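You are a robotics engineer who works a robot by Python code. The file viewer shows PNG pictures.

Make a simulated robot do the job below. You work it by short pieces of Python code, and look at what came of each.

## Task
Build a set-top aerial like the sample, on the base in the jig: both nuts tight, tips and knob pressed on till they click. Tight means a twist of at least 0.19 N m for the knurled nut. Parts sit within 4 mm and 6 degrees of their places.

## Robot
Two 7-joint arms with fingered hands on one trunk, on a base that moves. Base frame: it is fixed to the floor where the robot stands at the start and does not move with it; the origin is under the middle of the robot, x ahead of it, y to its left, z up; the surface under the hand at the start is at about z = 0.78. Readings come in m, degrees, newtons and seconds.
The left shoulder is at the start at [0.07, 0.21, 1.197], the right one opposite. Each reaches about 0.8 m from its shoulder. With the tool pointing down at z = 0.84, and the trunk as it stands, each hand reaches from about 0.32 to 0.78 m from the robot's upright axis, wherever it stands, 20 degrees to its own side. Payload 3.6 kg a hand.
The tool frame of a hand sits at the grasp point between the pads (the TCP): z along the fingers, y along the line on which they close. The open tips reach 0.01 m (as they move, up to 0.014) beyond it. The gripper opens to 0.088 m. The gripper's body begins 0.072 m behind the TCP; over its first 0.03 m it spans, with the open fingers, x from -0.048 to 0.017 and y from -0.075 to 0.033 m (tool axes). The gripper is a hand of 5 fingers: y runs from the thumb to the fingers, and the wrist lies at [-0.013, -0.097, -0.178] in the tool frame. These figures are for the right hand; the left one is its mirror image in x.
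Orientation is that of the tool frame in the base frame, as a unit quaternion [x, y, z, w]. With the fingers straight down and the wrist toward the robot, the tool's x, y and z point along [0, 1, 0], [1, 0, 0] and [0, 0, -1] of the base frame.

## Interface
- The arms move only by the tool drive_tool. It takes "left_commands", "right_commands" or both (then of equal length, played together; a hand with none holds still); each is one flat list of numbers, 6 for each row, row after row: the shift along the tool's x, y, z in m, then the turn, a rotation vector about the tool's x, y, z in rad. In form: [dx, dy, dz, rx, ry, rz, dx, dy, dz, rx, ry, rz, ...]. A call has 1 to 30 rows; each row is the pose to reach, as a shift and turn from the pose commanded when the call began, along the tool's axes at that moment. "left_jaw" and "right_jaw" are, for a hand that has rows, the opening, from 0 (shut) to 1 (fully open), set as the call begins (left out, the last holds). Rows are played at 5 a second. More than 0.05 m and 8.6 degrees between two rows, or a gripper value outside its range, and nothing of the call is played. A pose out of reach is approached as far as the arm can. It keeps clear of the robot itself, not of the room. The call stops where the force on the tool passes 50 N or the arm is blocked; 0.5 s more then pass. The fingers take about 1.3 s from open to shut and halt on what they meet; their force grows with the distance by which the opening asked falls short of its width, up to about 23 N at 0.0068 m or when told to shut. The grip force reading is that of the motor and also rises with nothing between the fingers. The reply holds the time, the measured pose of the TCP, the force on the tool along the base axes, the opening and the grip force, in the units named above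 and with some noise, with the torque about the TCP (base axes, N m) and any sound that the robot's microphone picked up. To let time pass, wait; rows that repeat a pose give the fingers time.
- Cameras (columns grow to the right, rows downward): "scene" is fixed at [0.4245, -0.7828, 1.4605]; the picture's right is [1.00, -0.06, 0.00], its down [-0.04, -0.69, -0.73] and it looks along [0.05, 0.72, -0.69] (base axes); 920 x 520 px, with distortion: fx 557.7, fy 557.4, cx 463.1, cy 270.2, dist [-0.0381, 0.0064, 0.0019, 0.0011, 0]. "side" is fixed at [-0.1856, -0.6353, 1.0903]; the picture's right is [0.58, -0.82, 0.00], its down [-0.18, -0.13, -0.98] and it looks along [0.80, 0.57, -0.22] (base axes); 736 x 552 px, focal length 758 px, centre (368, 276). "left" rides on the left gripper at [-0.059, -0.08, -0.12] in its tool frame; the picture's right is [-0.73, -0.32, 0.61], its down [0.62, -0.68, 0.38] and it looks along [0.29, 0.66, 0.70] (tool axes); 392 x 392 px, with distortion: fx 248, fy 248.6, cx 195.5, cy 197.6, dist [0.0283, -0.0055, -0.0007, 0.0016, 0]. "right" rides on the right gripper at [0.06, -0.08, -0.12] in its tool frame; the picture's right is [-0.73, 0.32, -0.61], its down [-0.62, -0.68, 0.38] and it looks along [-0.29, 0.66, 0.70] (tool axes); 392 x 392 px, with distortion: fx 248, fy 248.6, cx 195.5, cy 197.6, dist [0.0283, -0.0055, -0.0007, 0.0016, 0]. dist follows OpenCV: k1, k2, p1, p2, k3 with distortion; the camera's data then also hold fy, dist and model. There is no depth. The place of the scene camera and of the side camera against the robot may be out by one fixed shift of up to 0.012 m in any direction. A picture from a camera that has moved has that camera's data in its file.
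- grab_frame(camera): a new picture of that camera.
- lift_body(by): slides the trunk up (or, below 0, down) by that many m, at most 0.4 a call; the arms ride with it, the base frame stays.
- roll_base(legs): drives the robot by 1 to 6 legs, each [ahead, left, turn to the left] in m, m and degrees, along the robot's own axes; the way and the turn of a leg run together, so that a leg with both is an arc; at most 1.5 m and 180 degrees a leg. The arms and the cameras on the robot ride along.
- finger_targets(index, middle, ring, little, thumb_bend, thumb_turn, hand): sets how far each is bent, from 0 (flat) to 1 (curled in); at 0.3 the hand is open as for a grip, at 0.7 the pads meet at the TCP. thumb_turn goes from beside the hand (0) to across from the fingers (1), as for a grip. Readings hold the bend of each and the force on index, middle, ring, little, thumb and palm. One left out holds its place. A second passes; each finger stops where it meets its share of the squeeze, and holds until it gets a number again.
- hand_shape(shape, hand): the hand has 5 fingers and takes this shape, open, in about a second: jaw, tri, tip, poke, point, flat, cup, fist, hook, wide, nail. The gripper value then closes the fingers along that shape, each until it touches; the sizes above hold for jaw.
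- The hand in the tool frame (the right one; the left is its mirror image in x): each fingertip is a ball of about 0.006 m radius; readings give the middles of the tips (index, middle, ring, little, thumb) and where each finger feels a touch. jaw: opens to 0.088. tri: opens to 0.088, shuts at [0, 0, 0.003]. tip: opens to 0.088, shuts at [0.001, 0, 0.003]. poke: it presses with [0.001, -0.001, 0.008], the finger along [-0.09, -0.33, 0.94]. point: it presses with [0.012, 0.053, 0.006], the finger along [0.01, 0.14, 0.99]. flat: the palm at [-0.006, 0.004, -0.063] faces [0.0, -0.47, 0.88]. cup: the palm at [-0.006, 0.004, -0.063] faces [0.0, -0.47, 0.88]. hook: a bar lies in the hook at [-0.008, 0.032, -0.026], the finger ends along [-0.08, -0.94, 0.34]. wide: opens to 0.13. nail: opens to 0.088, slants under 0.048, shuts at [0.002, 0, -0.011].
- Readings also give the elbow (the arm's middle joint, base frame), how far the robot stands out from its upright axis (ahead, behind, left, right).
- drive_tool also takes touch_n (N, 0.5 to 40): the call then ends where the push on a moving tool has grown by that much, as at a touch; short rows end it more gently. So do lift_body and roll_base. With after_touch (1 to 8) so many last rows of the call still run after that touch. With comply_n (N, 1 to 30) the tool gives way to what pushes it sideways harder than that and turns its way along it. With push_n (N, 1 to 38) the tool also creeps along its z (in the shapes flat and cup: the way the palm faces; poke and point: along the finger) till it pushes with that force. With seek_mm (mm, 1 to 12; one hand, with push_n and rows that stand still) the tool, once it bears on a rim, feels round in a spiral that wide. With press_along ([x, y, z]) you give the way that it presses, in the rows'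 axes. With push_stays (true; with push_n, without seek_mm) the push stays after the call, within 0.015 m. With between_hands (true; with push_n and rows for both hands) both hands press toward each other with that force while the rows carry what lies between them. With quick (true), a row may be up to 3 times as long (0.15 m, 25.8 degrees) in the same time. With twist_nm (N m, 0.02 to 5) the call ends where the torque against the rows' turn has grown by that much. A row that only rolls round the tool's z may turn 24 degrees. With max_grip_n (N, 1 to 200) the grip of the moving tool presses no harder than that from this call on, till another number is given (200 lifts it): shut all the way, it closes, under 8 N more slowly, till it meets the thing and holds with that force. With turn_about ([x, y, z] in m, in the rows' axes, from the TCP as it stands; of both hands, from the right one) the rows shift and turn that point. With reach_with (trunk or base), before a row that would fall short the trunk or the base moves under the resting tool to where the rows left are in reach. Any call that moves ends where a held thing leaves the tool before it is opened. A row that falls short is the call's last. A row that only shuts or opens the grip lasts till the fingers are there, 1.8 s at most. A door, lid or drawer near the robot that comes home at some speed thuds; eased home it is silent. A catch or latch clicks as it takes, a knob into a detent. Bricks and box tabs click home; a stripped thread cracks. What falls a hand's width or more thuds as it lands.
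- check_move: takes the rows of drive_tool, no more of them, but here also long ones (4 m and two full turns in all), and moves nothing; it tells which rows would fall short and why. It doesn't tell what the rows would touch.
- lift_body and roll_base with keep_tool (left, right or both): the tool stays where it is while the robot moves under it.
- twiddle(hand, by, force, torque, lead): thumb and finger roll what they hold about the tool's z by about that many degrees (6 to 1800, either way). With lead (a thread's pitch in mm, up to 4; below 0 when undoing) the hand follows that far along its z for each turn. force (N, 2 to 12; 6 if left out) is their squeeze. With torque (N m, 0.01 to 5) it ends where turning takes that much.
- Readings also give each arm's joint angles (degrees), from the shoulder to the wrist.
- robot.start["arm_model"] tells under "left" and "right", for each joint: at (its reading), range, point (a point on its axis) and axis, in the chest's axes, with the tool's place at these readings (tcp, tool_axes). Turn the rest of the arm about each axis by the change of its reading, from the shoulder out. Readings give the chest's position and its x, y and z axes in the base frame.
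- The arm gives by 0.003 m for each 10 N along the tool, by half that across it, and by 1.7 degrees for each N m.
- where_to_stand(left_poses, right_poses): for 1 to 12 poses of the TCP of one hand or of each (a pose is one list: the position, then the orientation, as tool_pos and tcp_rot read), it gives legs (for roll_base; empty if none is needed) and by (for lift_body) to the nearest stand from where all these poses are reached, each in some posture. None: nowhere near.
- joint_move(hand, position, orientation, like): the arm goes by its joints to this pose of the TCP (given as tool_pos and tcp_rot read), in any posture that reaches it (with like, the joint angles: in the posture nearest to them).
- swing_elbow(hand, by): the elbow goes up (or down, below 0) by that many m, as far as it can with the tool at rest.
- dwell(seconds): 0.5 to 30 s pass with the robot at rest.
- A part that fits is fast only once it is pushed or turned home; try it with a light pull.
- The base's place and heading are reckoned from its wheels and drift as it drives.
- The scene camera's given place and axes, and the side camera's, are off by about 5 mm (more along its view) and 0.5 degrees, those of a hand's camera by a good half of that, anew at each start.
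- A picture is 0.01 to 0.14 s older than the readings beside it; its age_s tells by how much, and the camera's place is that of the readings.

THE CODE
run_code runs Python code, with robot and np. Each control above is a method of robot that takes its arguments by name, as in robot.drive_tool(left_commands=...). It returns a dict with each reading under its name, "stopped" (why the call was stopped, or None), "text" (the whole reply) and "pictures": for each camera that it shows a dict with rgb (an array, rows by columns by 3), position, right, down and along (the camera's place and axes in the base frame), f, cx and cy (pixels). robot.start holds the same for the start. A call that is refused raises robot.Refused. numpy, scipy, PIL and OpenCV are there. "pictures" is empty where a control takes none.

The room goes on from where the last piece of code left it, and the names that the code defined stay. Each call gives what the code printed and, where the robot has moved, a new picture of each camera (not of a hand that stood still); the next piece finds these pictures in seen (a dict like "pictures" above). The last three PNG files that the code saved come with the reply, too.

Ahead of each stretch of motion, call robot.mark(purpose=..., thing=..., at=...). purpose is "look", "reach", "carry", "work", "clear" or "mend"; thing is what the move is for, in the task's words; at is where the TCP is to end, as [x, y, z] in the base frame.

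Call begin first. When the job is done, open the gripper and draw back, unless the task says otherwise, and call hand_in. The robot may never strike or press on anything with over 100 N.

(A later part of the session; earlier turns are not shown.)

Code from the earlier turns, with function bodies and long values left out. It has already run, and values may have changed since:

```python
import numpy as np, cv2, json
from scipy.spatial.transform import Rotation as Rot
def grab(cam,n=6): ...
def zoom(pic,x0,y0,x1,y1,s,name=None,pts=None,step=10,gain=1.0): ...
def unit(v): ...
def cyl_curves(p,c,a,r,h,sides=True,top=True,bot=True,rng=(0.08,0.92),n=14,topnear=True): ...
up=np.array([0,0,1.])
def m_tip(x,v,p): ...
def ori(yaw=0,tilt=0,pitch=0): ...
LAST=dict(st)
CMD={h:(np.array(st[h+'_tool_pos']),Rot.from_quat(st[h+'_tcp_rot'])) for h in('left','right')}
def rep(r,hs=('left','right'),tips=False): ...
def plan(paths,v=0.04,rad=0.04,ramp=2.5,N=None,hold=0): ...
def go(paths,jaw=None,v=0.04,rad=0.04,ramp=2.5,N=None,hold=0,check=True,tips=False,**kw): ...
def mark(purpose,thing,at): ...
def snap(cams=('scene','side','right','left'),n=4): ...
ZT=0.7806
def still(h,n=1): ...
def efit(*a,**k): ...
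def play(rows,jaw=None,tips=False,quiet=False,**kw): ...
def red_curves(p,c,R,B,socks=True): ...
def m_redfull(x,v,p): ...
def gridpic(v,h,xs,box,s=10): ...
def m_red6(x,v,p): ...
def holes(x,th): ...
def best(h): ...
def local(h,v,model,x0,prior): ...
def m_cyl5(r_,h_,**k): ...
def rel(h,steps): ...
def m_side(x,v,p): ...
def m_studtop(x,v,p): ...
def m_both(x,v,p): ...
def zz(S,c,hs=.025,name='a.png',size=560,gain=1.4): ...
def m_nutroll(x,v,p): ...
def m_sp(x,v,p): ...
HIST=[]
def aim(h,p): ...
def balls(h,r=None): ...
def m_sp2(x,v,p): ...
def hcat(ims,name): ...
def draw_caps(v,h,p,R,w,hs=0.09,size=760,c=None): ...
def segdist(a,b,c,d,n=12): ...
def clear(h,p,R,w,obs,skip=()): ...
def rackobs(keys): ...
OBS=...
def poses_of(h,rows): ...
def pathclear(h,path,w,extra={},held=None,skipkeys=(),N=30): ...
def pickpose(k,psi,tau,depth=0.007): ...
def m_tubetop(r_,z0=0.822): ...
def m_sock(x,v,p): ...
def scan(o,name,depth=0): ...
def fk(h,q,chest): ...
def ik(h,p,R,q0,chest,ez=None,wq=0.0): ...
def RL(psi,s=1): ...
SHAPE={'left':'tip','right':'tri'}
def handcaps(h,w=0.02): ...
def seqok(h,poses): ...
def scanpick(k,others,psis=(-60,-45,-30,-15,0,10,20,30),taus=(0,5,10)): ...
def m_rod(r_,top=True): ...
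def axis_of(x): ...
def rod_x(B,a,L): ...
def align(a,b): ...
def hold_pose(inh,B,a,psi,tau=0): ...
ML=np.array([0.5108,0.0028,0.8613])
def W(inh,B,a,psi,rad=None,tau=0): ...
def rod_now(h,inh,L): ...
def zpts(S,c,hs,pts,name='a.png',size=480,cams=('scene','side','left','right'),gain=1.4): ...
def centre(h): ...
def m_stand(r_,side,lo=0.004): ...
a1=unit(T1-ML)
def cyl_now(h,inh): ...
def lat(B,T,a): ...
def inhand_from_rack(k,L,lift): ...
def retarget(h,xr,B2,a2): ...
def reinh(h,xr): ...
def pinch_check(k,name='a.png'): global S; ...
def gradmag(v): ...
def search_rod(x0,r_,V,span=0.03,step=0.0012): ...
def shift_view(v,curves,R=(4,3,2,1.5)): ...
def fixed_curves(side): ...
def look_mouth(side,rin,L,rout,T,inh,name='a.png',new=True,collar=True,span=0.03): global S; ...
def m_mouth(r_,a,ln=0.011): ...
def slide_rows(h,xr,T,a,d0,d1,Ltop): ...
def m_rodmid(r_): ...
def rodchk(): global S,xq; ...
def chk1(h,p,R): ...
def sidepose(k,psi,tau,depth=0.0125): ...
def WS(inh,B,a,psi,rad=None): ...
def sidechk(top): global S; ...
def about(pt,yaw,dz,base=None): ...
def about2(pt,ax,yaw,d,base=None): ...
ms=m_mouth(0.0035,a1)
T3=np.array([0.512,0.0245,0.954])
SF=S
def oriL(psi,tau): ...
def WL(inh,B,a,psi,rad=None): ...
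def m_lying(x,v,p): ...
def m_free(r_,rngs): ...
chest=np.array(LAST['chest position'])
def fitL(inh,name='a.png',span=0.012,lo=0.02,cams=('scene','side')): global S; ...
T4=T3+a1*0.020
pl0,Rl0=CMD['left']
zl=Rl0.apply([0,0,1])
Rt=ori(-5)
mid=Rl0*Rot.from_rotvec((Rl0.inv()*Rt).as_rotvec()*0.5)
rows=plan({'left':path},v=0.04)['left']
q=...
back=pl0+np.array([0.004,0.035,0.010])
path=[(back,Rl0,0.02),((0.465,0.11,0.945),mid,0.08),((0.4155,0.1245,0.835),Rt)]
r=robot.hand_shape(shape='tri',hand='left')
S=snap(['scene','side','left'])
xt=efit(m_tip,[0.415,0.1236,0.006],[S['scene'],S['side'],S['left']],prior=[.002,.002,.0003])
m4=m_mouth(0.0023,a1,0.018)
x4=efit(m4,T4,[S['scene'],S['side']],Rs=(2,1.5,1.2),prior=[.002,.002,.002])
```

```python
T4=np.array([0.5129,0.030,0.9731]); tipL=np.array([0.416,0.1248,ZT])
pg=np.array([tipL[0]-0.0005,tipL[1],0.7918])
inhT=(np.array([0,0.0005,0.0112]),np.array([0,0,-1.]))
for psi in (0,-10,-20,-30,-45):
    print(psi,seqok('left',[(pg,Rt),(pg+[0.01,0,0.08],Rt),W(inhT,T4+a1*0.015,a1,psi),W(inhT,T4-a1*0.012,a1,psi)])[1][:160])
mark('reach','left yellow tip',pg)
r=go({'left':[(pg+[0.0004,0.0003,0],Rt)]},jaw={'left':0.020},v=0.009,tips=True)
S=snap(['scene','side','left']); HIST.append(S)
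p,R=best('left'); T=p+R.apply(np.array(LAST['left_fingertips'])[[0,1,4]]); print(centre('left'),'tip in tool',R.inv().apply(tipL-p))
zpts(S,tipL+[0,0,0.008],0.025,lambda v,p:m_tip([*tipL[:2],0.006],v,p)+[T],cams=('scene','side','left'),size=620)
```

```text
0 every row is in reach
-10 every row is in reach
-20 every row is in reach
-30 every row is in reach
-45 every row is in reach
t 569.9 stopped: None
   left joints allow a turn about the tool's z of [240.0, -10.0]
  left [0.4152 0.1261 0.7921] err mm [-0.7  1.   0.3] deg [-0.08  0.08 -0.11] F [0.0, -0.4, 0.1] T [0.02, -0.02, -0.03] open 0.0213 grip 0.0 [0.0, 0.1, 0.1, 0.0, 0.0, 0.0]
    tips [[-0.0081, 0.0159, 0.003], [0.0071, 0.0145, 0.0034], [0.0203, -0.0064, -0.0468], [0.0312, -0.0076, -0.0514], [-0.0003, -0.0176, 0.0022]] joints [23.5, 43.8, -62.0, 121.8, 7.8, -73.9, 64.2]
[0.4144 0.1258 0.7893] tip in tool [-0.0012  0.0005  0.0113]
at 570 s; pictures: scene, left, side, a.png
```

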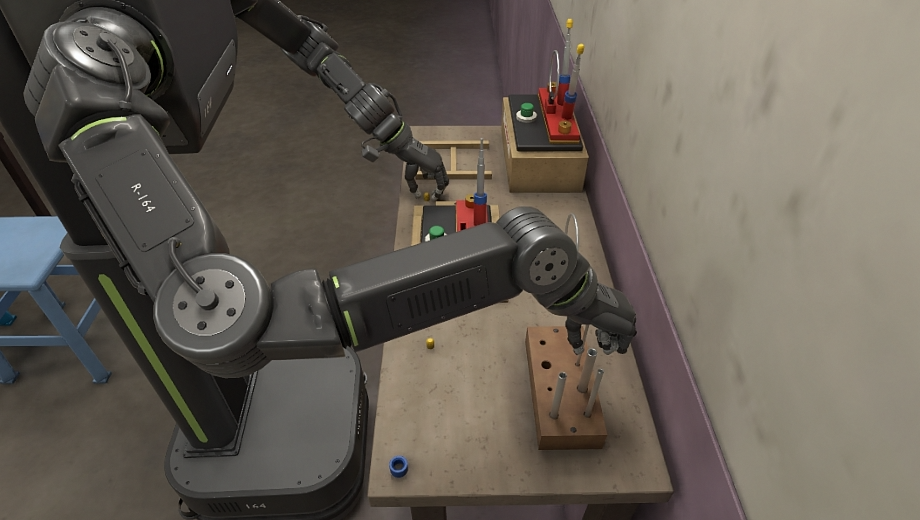

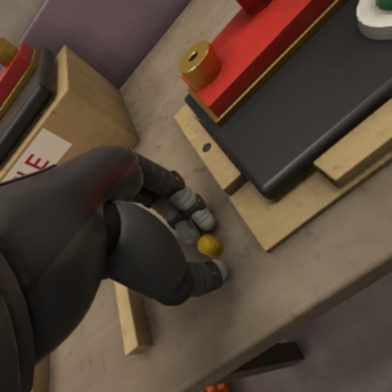

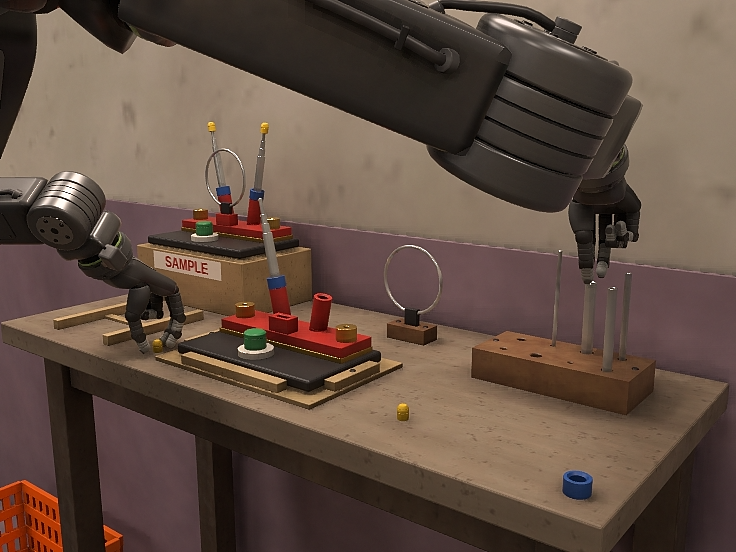

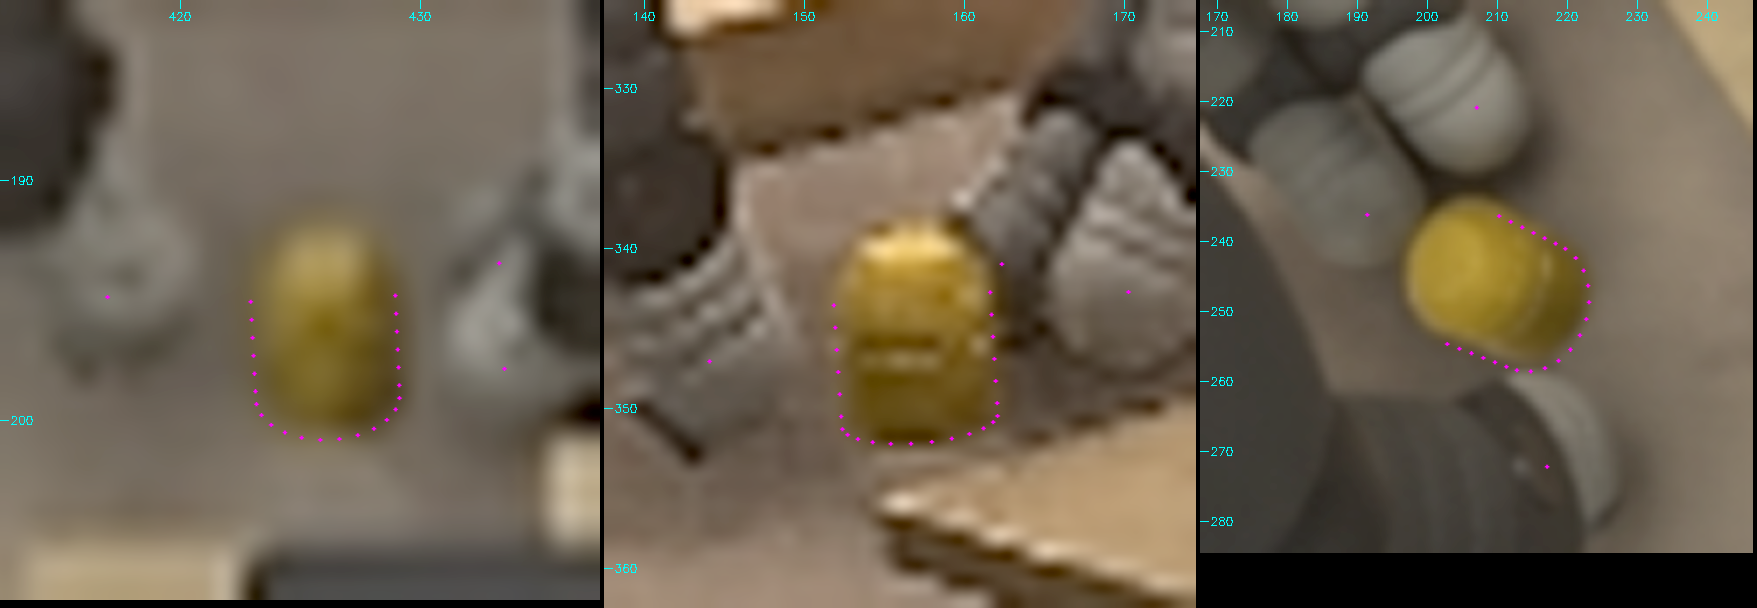

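```python
d=(0.0003,-0.0005,-0.0016)
r=play(rel('left',[d,d,d,d]),jaw={'left':0.0},max_grip_n=3.5,tips=True)
S=snap(['scene','side','left']); HIST.append(S)
p,R=best('left'); T=p+R.apply(np.array(LAST['left_fingertips'])[[0,1,4]]); print(centre('left'),'tip in tool',R.inv().apply(tipL-p))
zpts(S,tipL+[0,0,0.008],0.025,lambda v,p:m_tip([*tipL[:2],0.006],v,p)+[T],cams=('scene','side','left'),size=620)
```

```text
t 571.3 stopped: None
   left_mean force [0.15, -0.14, 0.78]
   left_touch [[-0.0056, 0.0052, 0.0052], [0.0034, 0.0047, 0.0036], None, None, [-0.0006, -0.005, 0.0032]]
   right_mean force [-0.11, 0.12, 0.0]
   left joints allow a turn about the tool's z of [240.0, -10.0]
  left [0.4152 0.1248 0.7905] err mm [-1.   0.2  0.3] deg [-0.08  0.08 -0.11] F [-0.5, 0.4, 1.1] T [0.01, -0.06, 0.01] open 0.0015 grip 3.2 [3.2, 1.7, 0.1, 0.0, 3.8, 0.0]
    tips [[-0.0086, 0.0079, 0.0057], [0.0071, 0.0061, 0.0036], [0.0209, -0.0059, -0.0489], [0.0306, -0.0071, -0.0535], [-0.0001, -0.0101, 0.003]] joints [23.5, 43.7, -62.0, 121.6, 7.6, -73.9, 64.3]
[0.4136 0.1244 0.7869] tip in tool [0.0002 0.0008 0.0101]
at 571 s; pictures: scene, left, side, a.png
```

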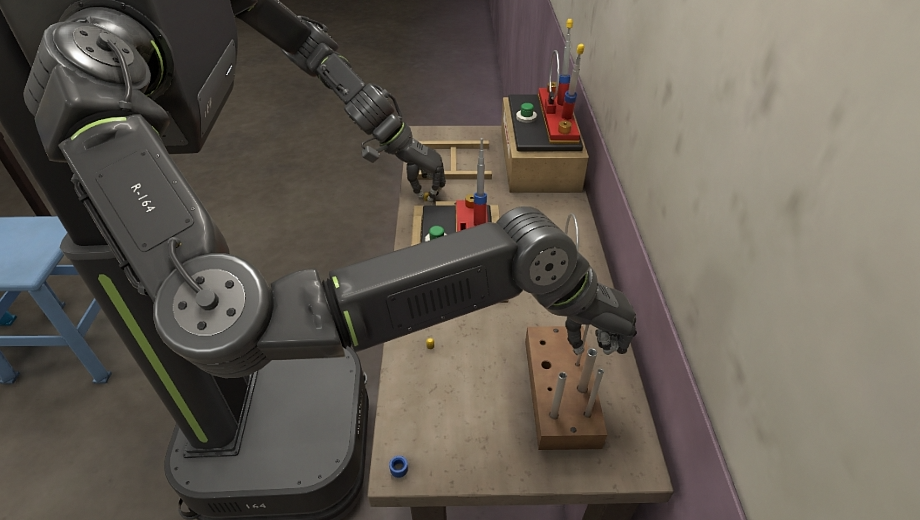

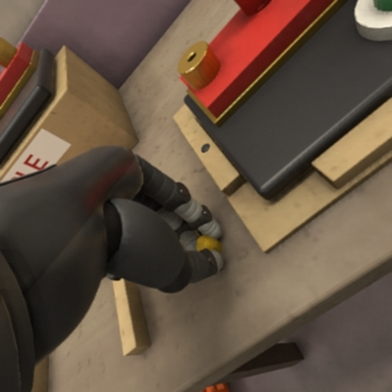

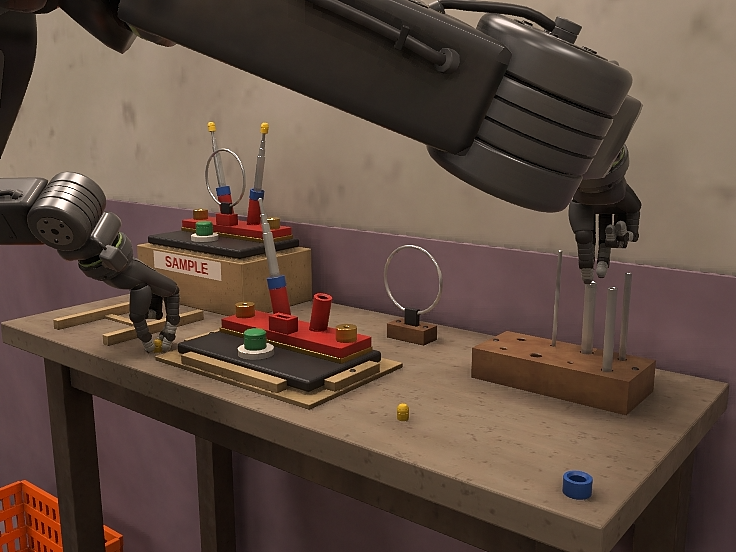

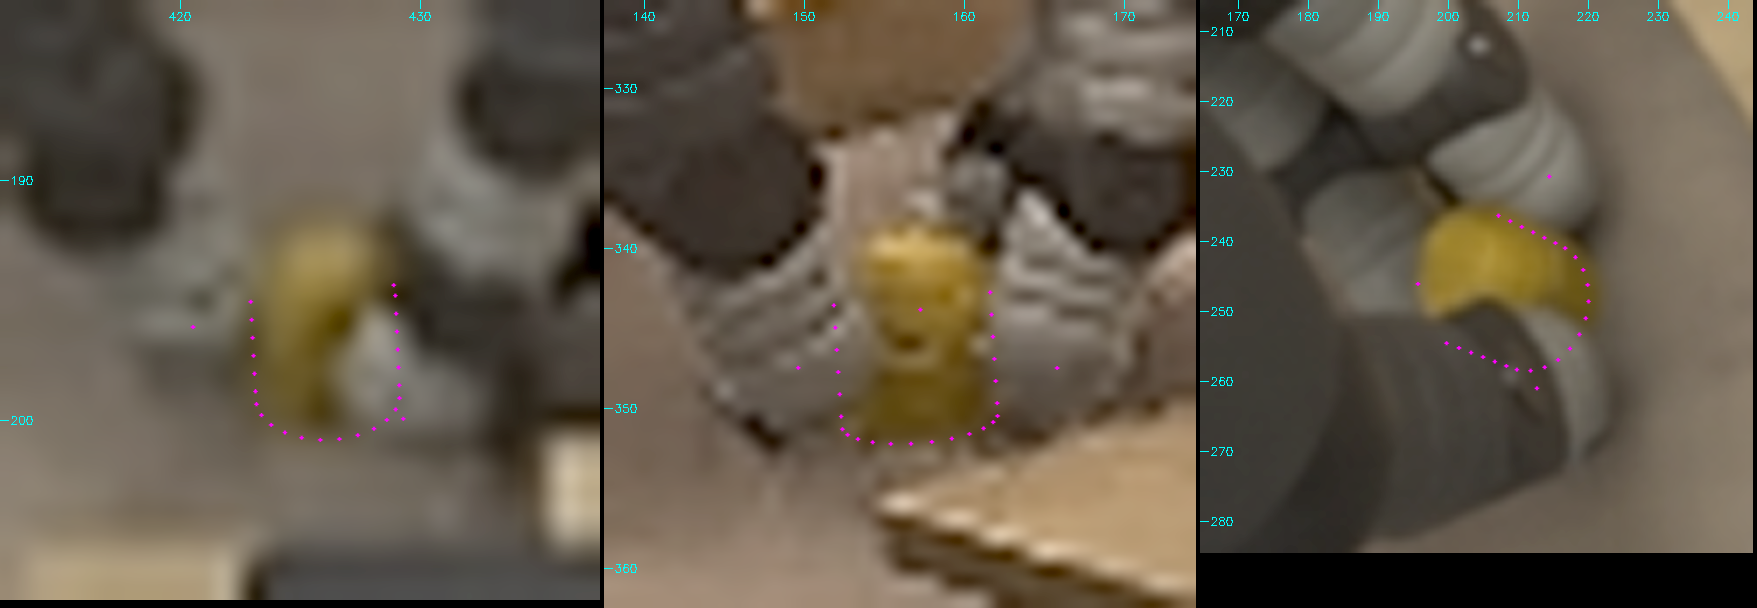

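```python
inhT=(np.array([-0.0007,0.0007,0.0101]),np.array([0,0,-1.]))
p,R=CMD['left']; psi=-18
path=[(p+[0,0,0.03],R,0.02),W(inhT,(0.465,0.085,0.965),unit(up+a1),-14,0.06),W(inhT,T4+a1*0.024+[-0.003,0.002,0],a1,psi,0.015),W(inhT,T4+a1*0.007,a1,psi)]
pathclear('left',path,0.008,held=(inhT[0]-[0,0,0.006],inhT[0]-[0,0,0.009],0.006))
mark('carry','left yellow tip',path[-1][0])
r=go({'left':path},v=0.025,tips=True); print(r['left_elbow'])
S=snap(['scene','side','left']); HIST.append(S)
def m_tipfree(a):
    def m(x,v,p): return cyl_curves(p,np.array(x[:3]),a,0.006,0.009,n=6,top=False)
    return m
p,R=best('left'); Bt=p+R.apply(inhT[0]); at=R.apply(inhT[1]); print(Bt,lat(Bt,T4,a1))
zpts(S,T4+a1*0.005,0.022,lambda v,p:m_tipfree(at)(Bt,v,p)+m4(T4,v,p),cams=('scene','side','left'),size=620)
```

```text
clear mm [(np.float64(0.7), 'held', 'rodL', 29), (np.float64(66.6), 2, 'nutL', 0), (np.float64(110.9), 'held', 'sockL', 12), (np.float64(132.2), 'held', 'box', 10)]
t 574.6 stopped: None
   left_touch [[-0.0056, 0.0052, 0.0033], [0.0031, 0.0039, 0.0025], None, None, [-0.0018, -0.0052, 0.0024]]
   left joints allow a turn about the tool's z of [120.0, -130.0]
  left [0.5146 0.0357 0.9896] err mm [ 2.   1.2 -0. ] deg [0.25 0.36 0.04] F [-1.2, -0.6, -0.4] T [0.0, 0.01, -0.04] open 0.0015 grip 3.0 [3.4, 2.0, 0.0, 0.0, 3.8, 0.0]
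    tips [[-0.0073, 0.0069, 0.0045], [0.0074, 0.0063, 0.0042], [0.0207, -0.0051, -0.0513], [0.0307, -0.0058, -0.0561], [0.0, -0.0088, 0.0022]] joints [68.4, 38.8, -72.6, 115.1, 48.4, -68.5, 61.5]
[0.3145, 0.3797, 1.1137]
[0.5148 0.0331 0.9797] (array([ 0.0018,  0.0015, -0.0004]), np.float64(0.007083818465992381))
at 575 s; pictures: scene, left, side, a.png
```

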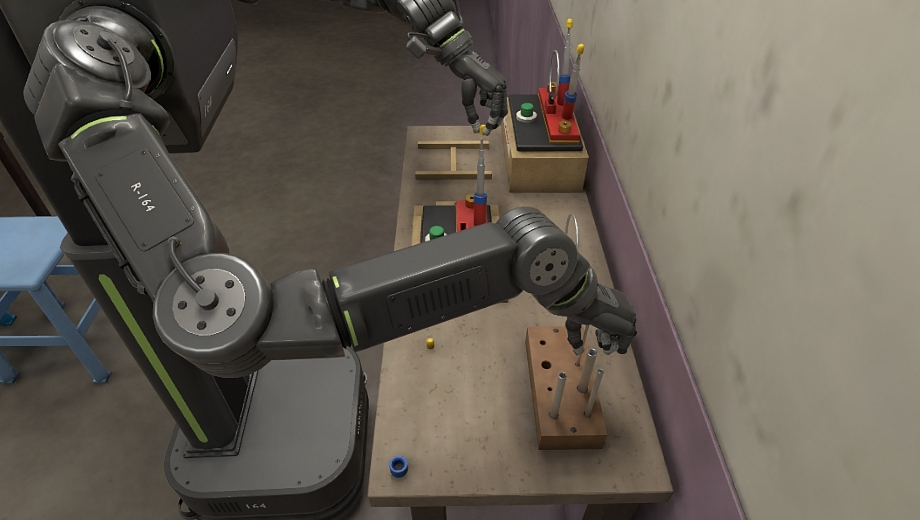

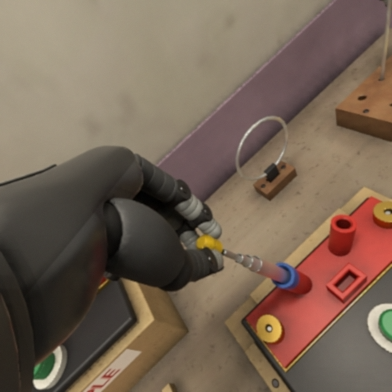

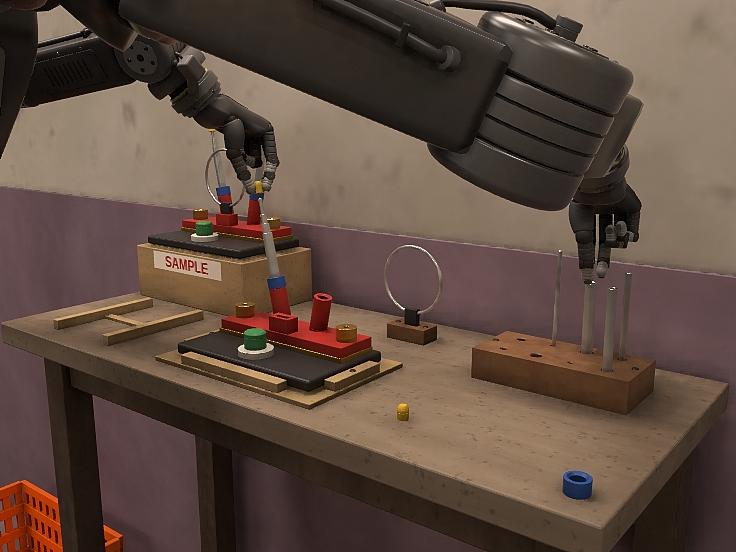

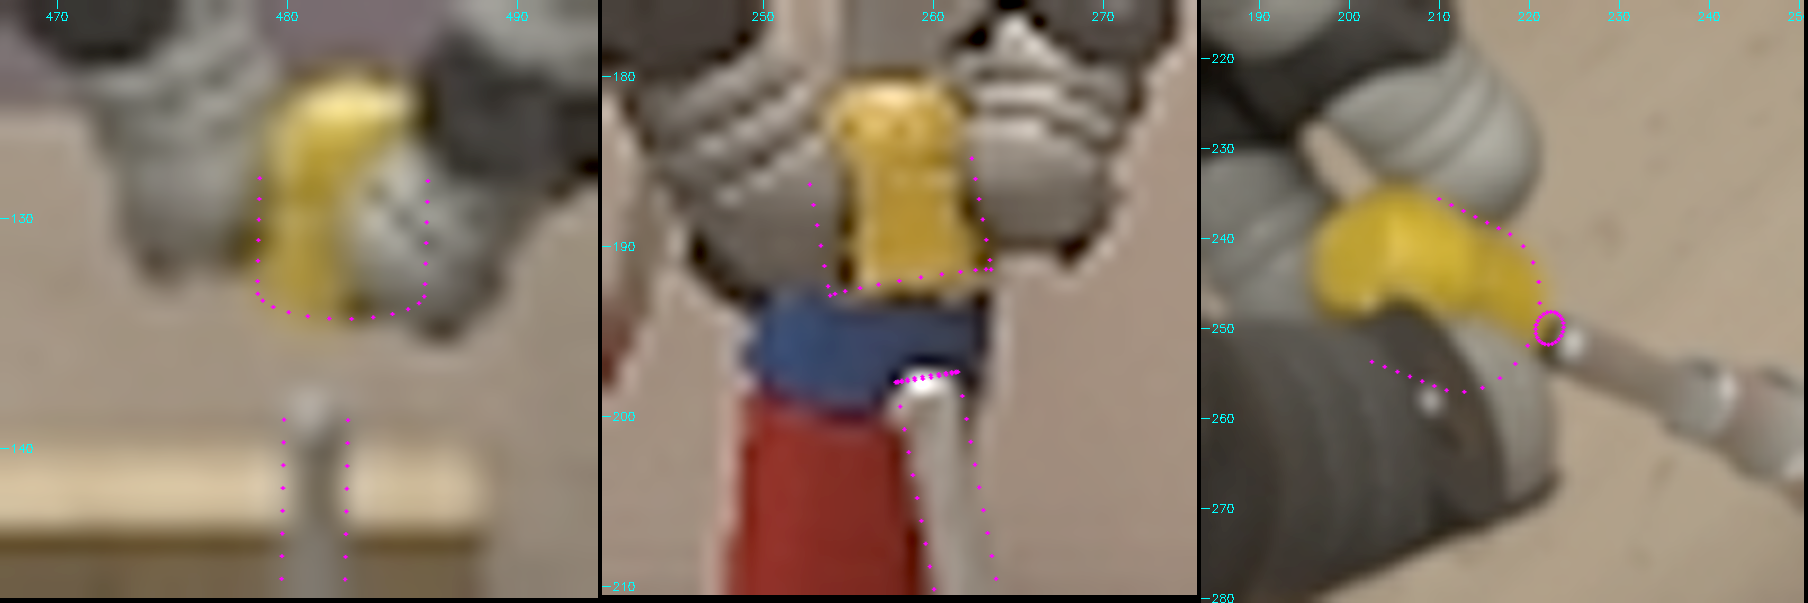

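```python
d=np.array([-0.0017,-0.0014,0.0003])-a1*0.0035
r=play(rel('left',[d*0.6,d]),tips=True)
def tiplook(h,inhT,T,a,name='a.png'):
    global S
    S=snap(['scene','side',h]); HIST.append(S)
    p,R=best(h); Bt=p+R.apply(inhT[0]); at=R.apply(inhT[1]); print(Bt,lat(Bt,T,a))
    mm=m_mouth(0.0023,a,0.018)
    zpts(S,T+a*0.002,0.02,lambda v,p:m_tipfree(at)(Bt,v,p)+mm(T,v,p),cams=('scene','side',h),size=620,name=name)
inhT=(inhT[0]+[-0.0002,0.0003,0.0007],inhT[1])
tiplook('left',inhT,T4,a1)
```

```text
t 575.5 stopped: None
   left_touch [[-0.005, 0.005, 0.0036], [0.0033, 0.004, 0.0032], None, None, [-0.0013, -0.005, 0.0029]]
   left joints allow a turn about the tool's z of [120.0, -130.0]
  left [0.5123 0.0324 0.9841] err mm [ 1.5  0.  -2.4] deg [0.09 0.38 0.04] F [0.0, -0.5, 0.3] T [0.01, -0.02, -0.01] open 0.0015 grip 3.1 [3.4, 2.0, 0.0, 0.0, 3.8, 0.1]
    tips [[-0.0073, 0.0069, 0.0045], [0.0074, 0.0063, 0.0042], [0.0207, -0.0051, -0.0513], [0.0307, -0.0058, -0.0561], [0.0, -0.0088, 0.0022]] joints [67.9, 38.5, -72.8, 115.5, 47.5, -68.6, 62.2]
[0.5131 0.0289 0.9742] (array([ 0.0002, -0.0013,  0.0003]), np.float64(0.0008653688413728189))
at 575 s; pictures: scene, left, side, a.png
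```

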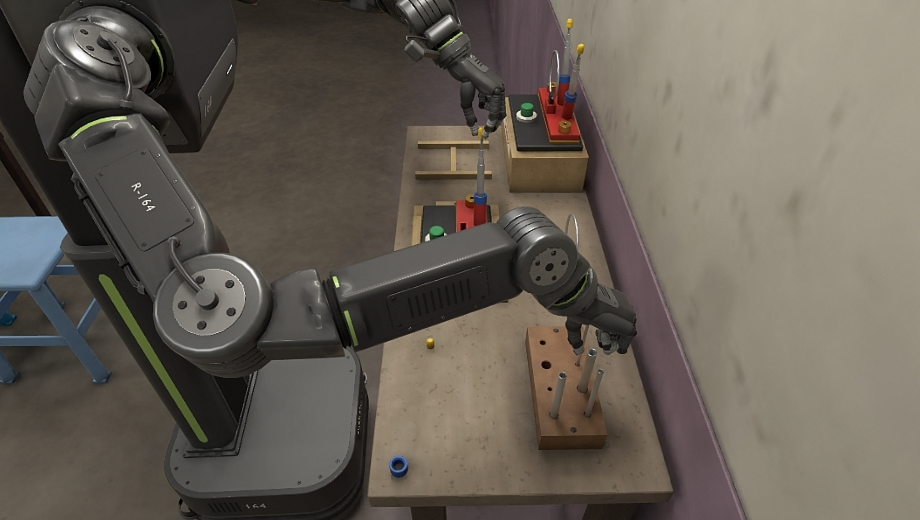

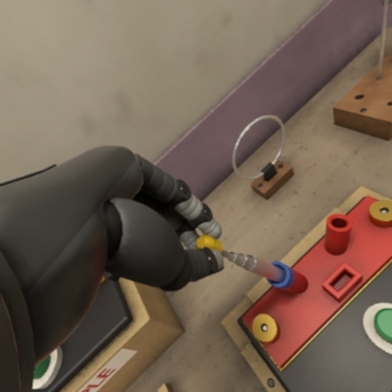

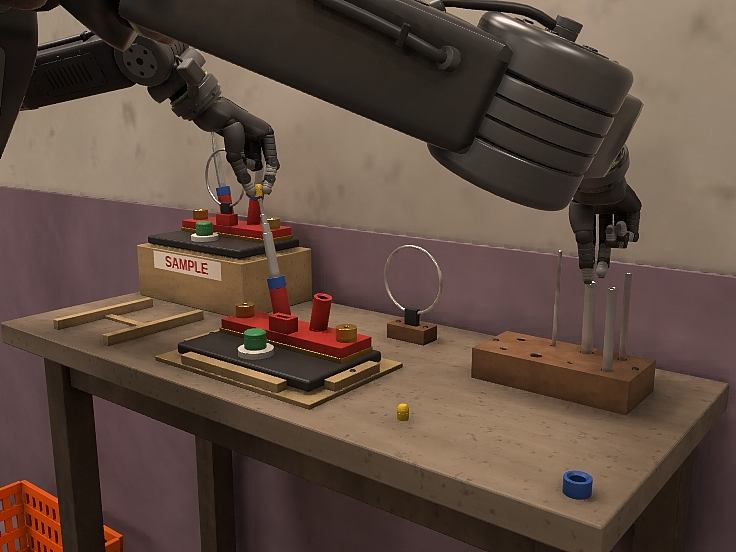

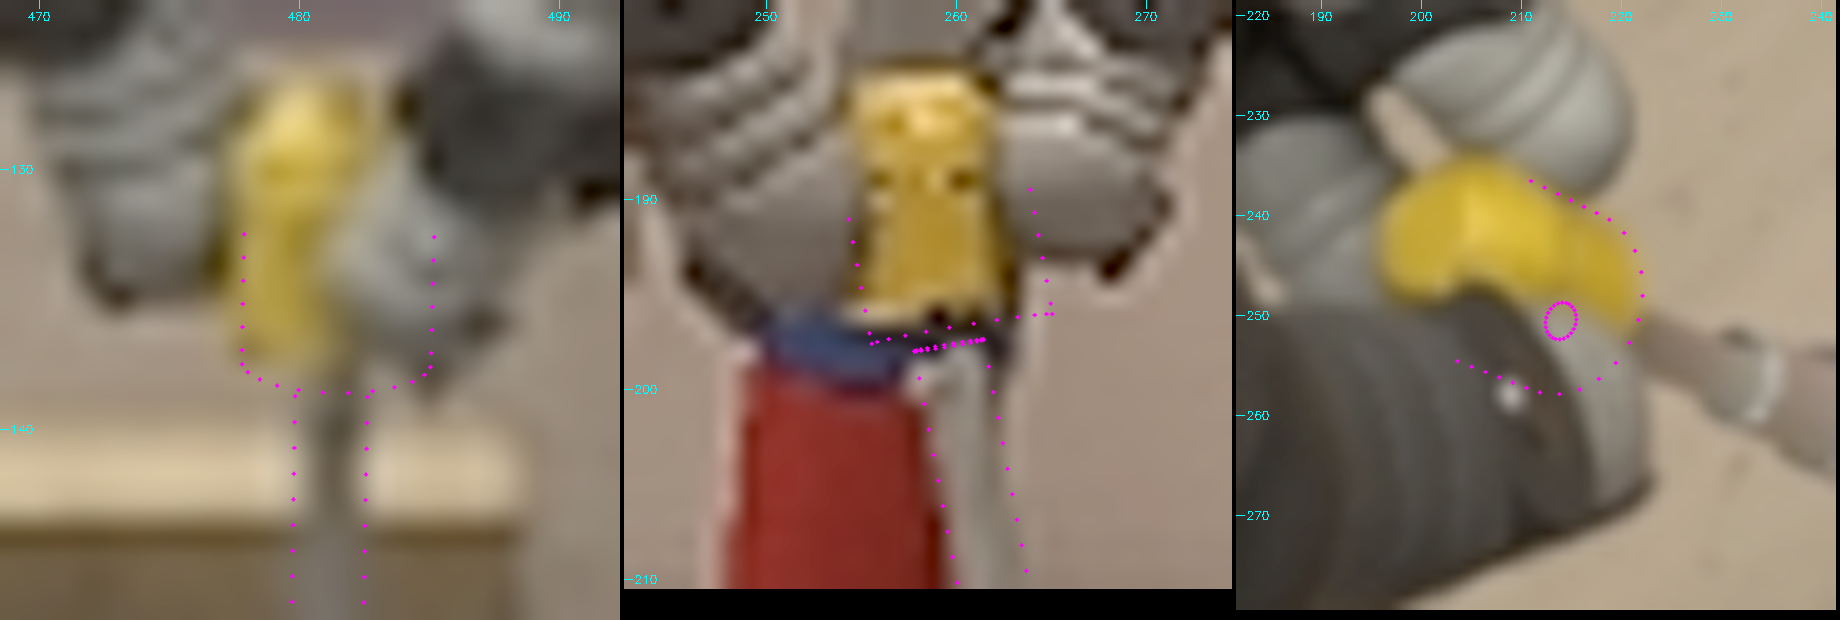

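```python
l=np.array([0.0004,0,0])
st_=[l-a1*d for d in (0.0015,0.003,0.0045,0.006,0.0075,0.009,0.0105,0.012)]
mark('work','left yellow tip',CMD['left'][0]+st_[-1])
p_before=best('left')[0]
r=play(rel('left',st_),tips=True,touch_n=2.5)
print('went',lat(best('left')[0],p_before,a1))
tiplook('left',inhT,T4,a1)
```

```text
t 577.5 stopped: stopped in row 7 (left hand): the force on the tool changed by as much as was asked; the commanded pose now lies on the row's line, as far along as the tool got
   left_touch [[-0.0048, 0.0055, 0.0032], [0.0032, 0.0041, 0.0031], None, None, [-0.0014, -0.0047, 0.0014]]
   left joints allow a turn about the tool's z of [120.0, -130.0]
   stopped in row 7 (left hand) the force on the tool changed by as much as was asked; the commanded pose now lies on the row's line, as far along as the tool got
  left [0.5116 0.0318 0.9795] err mm [0.4 2.  4.7] deg [0.09 0.38 0.04] F [0.3, 0.3, 1.2] T [-0.02, 0.0, -0.01] open 0.0019 grip 3.3 [3.7, 2.3, 0.1, 0.0, 4.2, 0.0]
    tips [[-0.0073, 0.0069, 0.0045], [0.0074, 0.0063, 0.0042], [0.0207, -0.0051, -0.0513], [0.0307, -0.0058, -0.0561], [0.0, -0.0088, 0.0022]] joints [67.2, 38.4, -73.0, 115.4, 46.7, -68.3, 62.3]
went (array([-0.0012,  0.0007, -0.0001]), np.float64(-0.005275917993228993))
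[0.5119 0.0285 0.9689] (array([-0.001 , -0.0006,  0.0001]), np.float64(-0.004410904890797535))
at 577 s; pictures: scene, left, side, a.png
```

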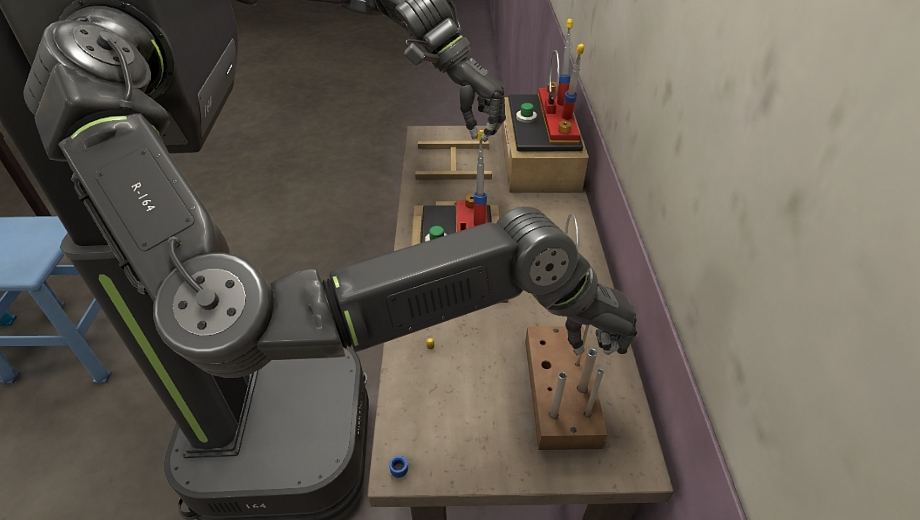

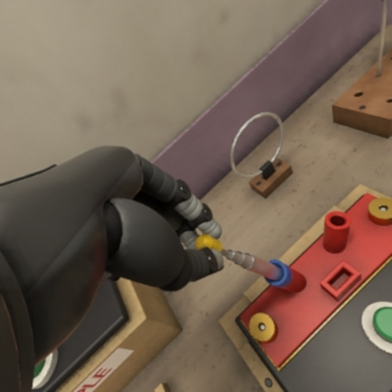

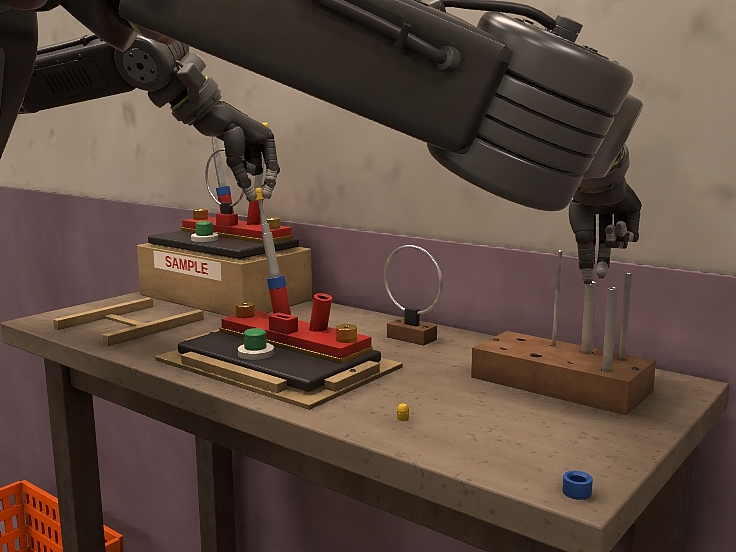

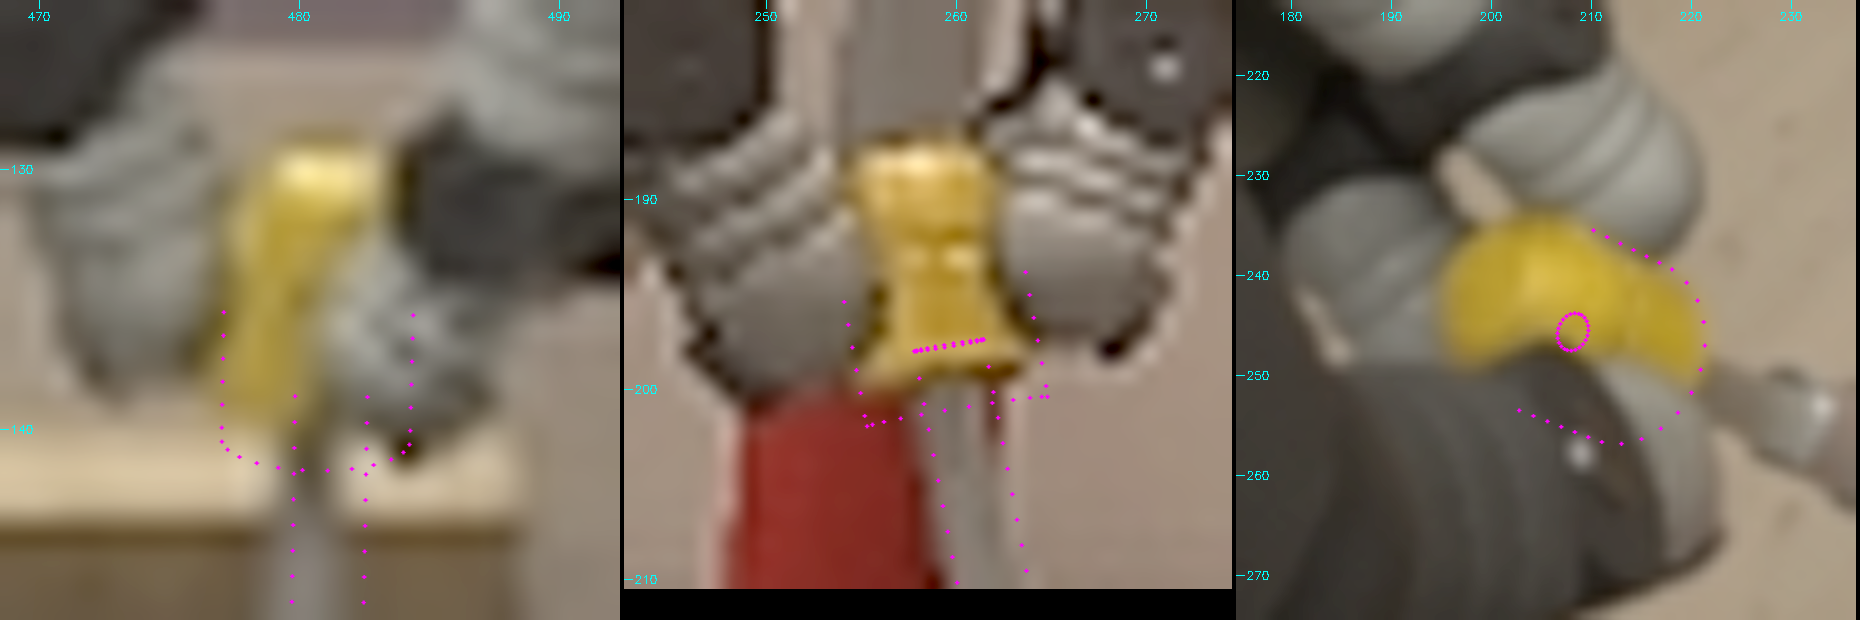

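```python
A=HIST[-2]
S={c:grab(c,10) for c in ('scene','side','left')}
hcat([zoom(A['scene'],468,120,494,160,22,gain=1.3),zoom(S['scene'],468,120,494,160,22,gain=1.3),zoom(S['side'],246,180,274,220,22,gain=1.3)],'a.png')
hcat([zoom(A['left'],188,222,248,272,14,gain=1.3),zoom(S['left'],188,222,248,272,14,gain=1.3)],'b.png')
hcat([zoom(SF['scene'],560,12,592,70,14),zoom(HIST[-8]['side'],200,116,276,166,16)],'c.png')
```

```text
at 577 s; pictures: a.png, b.png, c.png
```

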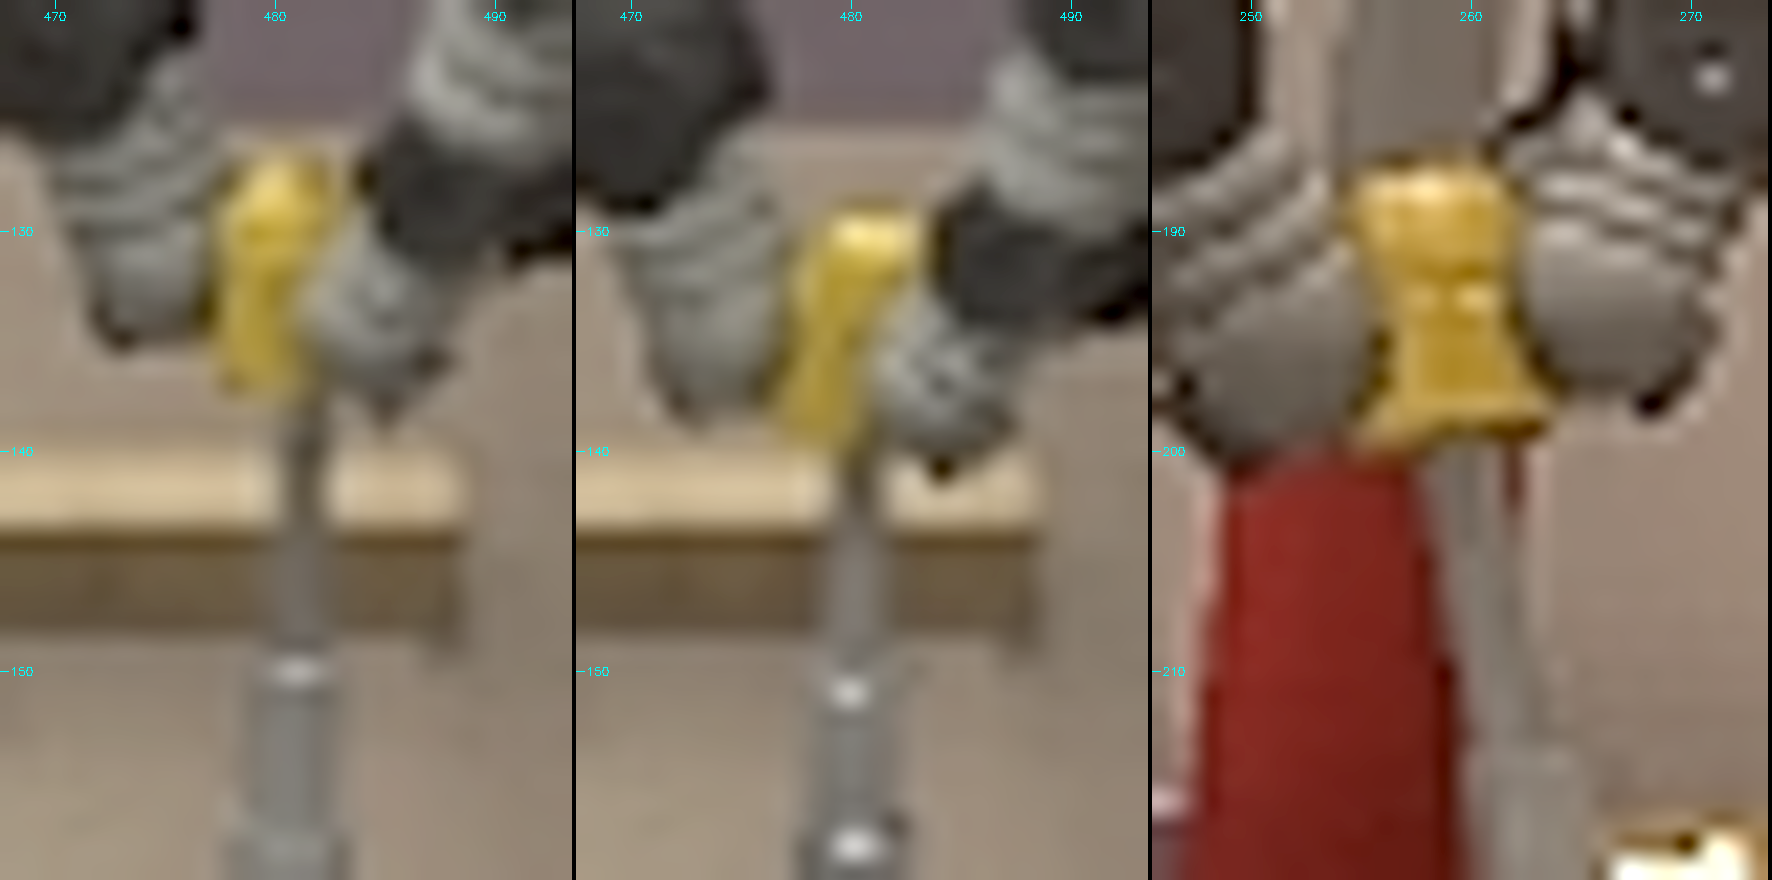

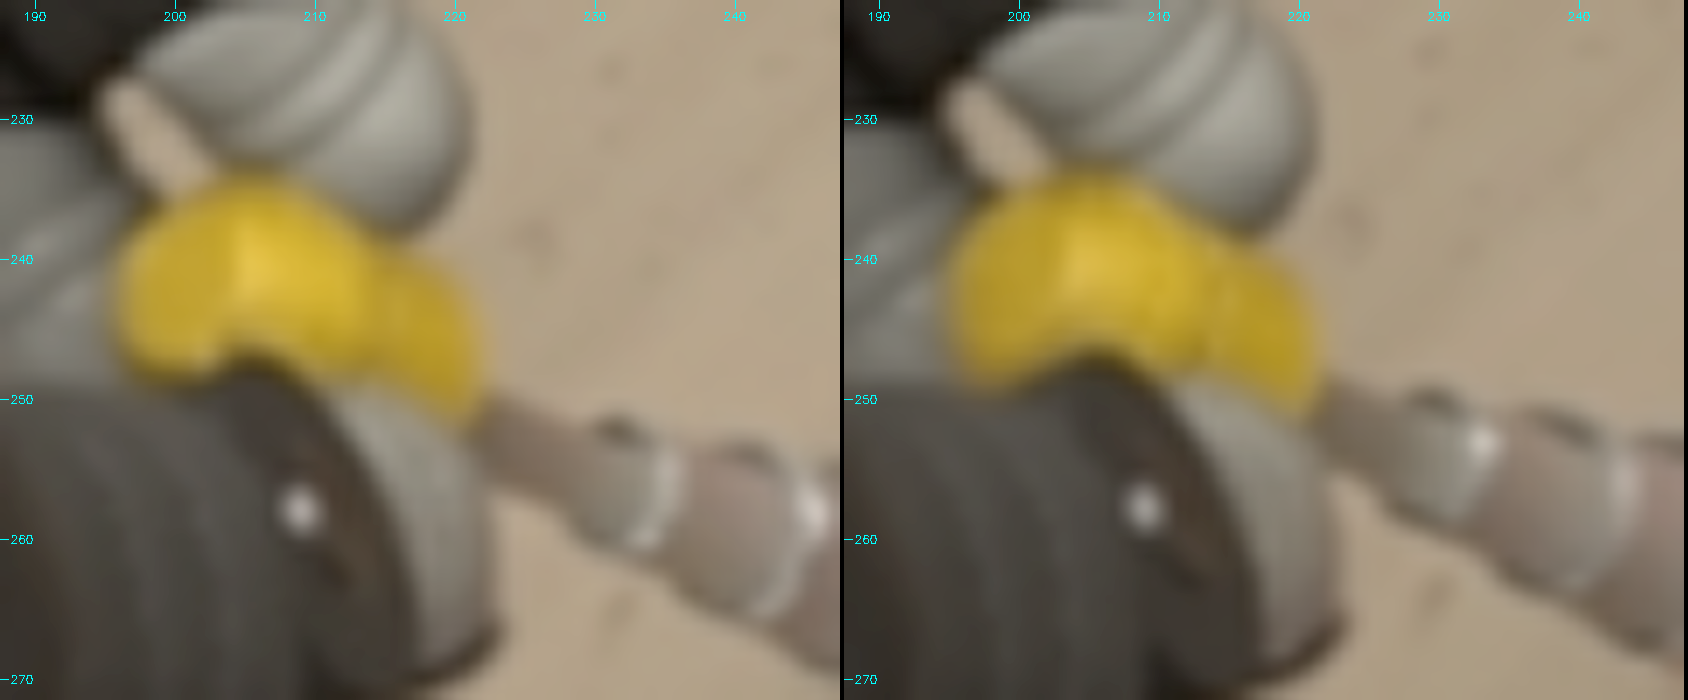

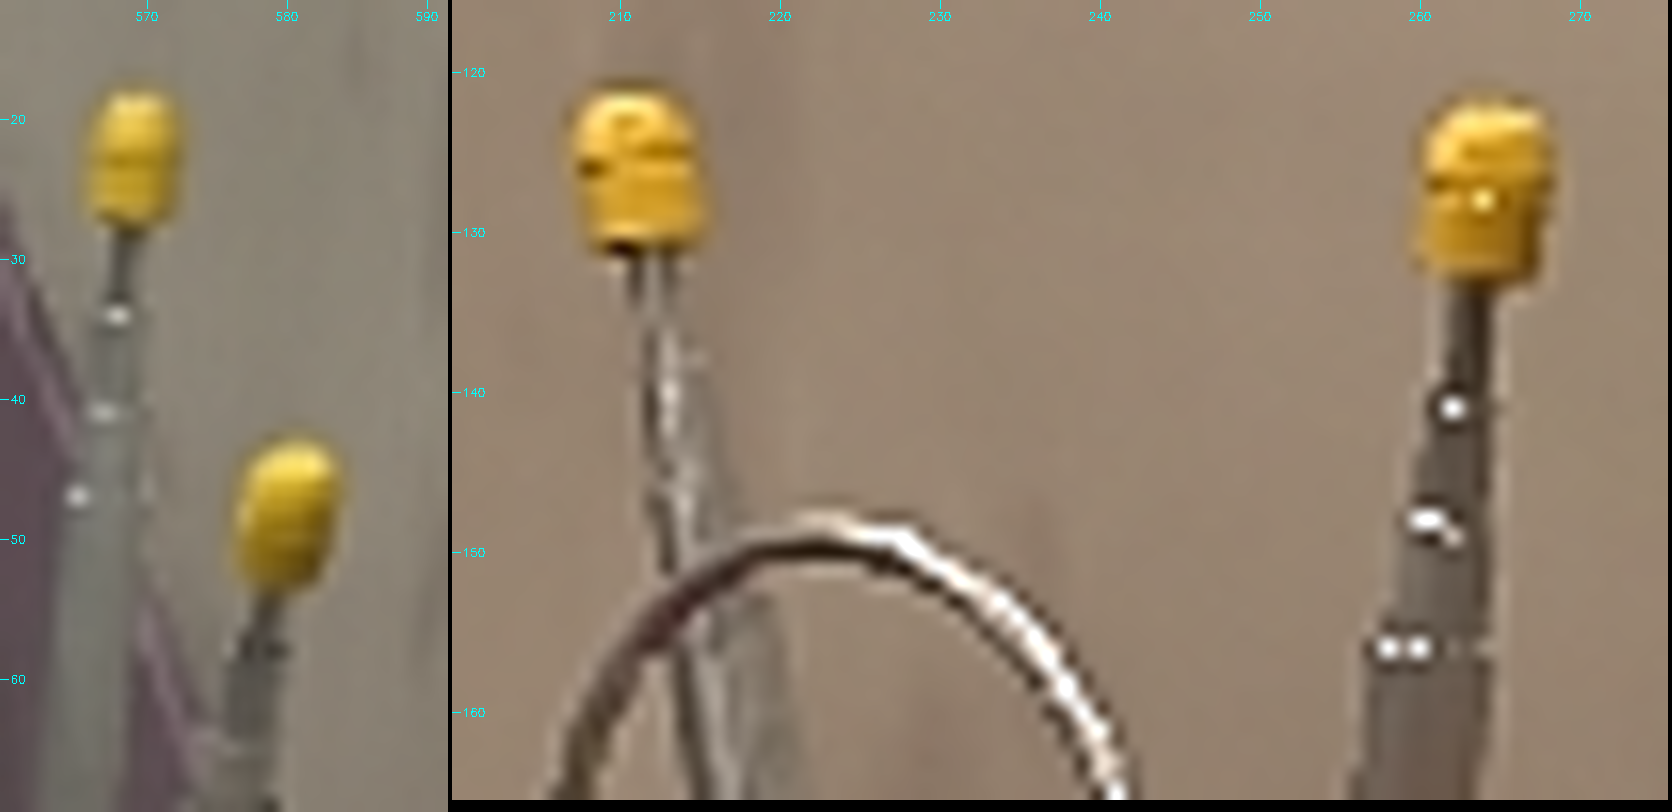

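```python
l=np.array([0.0008,0,0]); p_before=best('left')[0]
r=play(rel('left',[l*0.5]+[l]*6),jaw={'left':0.0},max_grip_n=9,push_n=10,tips=True)
print('went',lat(best('left')[0],p_before,a1))
tiplook('left',inhT,T4,a1)
```

```text
t 579.2 stopped: None
   left_mean force [-0.05, 1.18, 5.65]
   left_touch [[-0.0057, 0.005, 0.0034], [0.0038, 0.0036, 0.0019], None, None, [0.0005, -0.0027, 0.0019]]
   right_mean force [-0.03, 0.04, -0.09]
   left joints allow a turn about the tool's z of [120.0, -130.0]
  left [0.5119 0.0314 0.9741] err mm [-0.5 -0.4 -5.4] deg [-0.15 -0.39 -0.05] F [-0.6, 1.7, 7.2] T [-0.03, 0.0, 0.01] open 0.0025 grip 8.7 [8.3, 6.3, 0.0, 0.0, 8.7, 0.0]
    tips [[-0.0087, 0.0059, 0.0042], [0.0073, 0.0051, 0.0017], [0.0209, -0.0041, -0.0543], [0.0311, -0.005, -0.0586], [0.0018, -0.0064, 0.0018]] joints [66.5, 38.2, -73.3, 114.9, 45.7, -67.6, 62.3]
went (array([ 0.0002,  0.0002, -0.    ]), np.float64(-0.005615747160323798))
[0.512  0.0274 0.9634] (array([-0.0008, -0.0005,  0.0001]), np.float64(-0.01002101159877242))
at 579 s; pictures: scene, left, side, a.png
```

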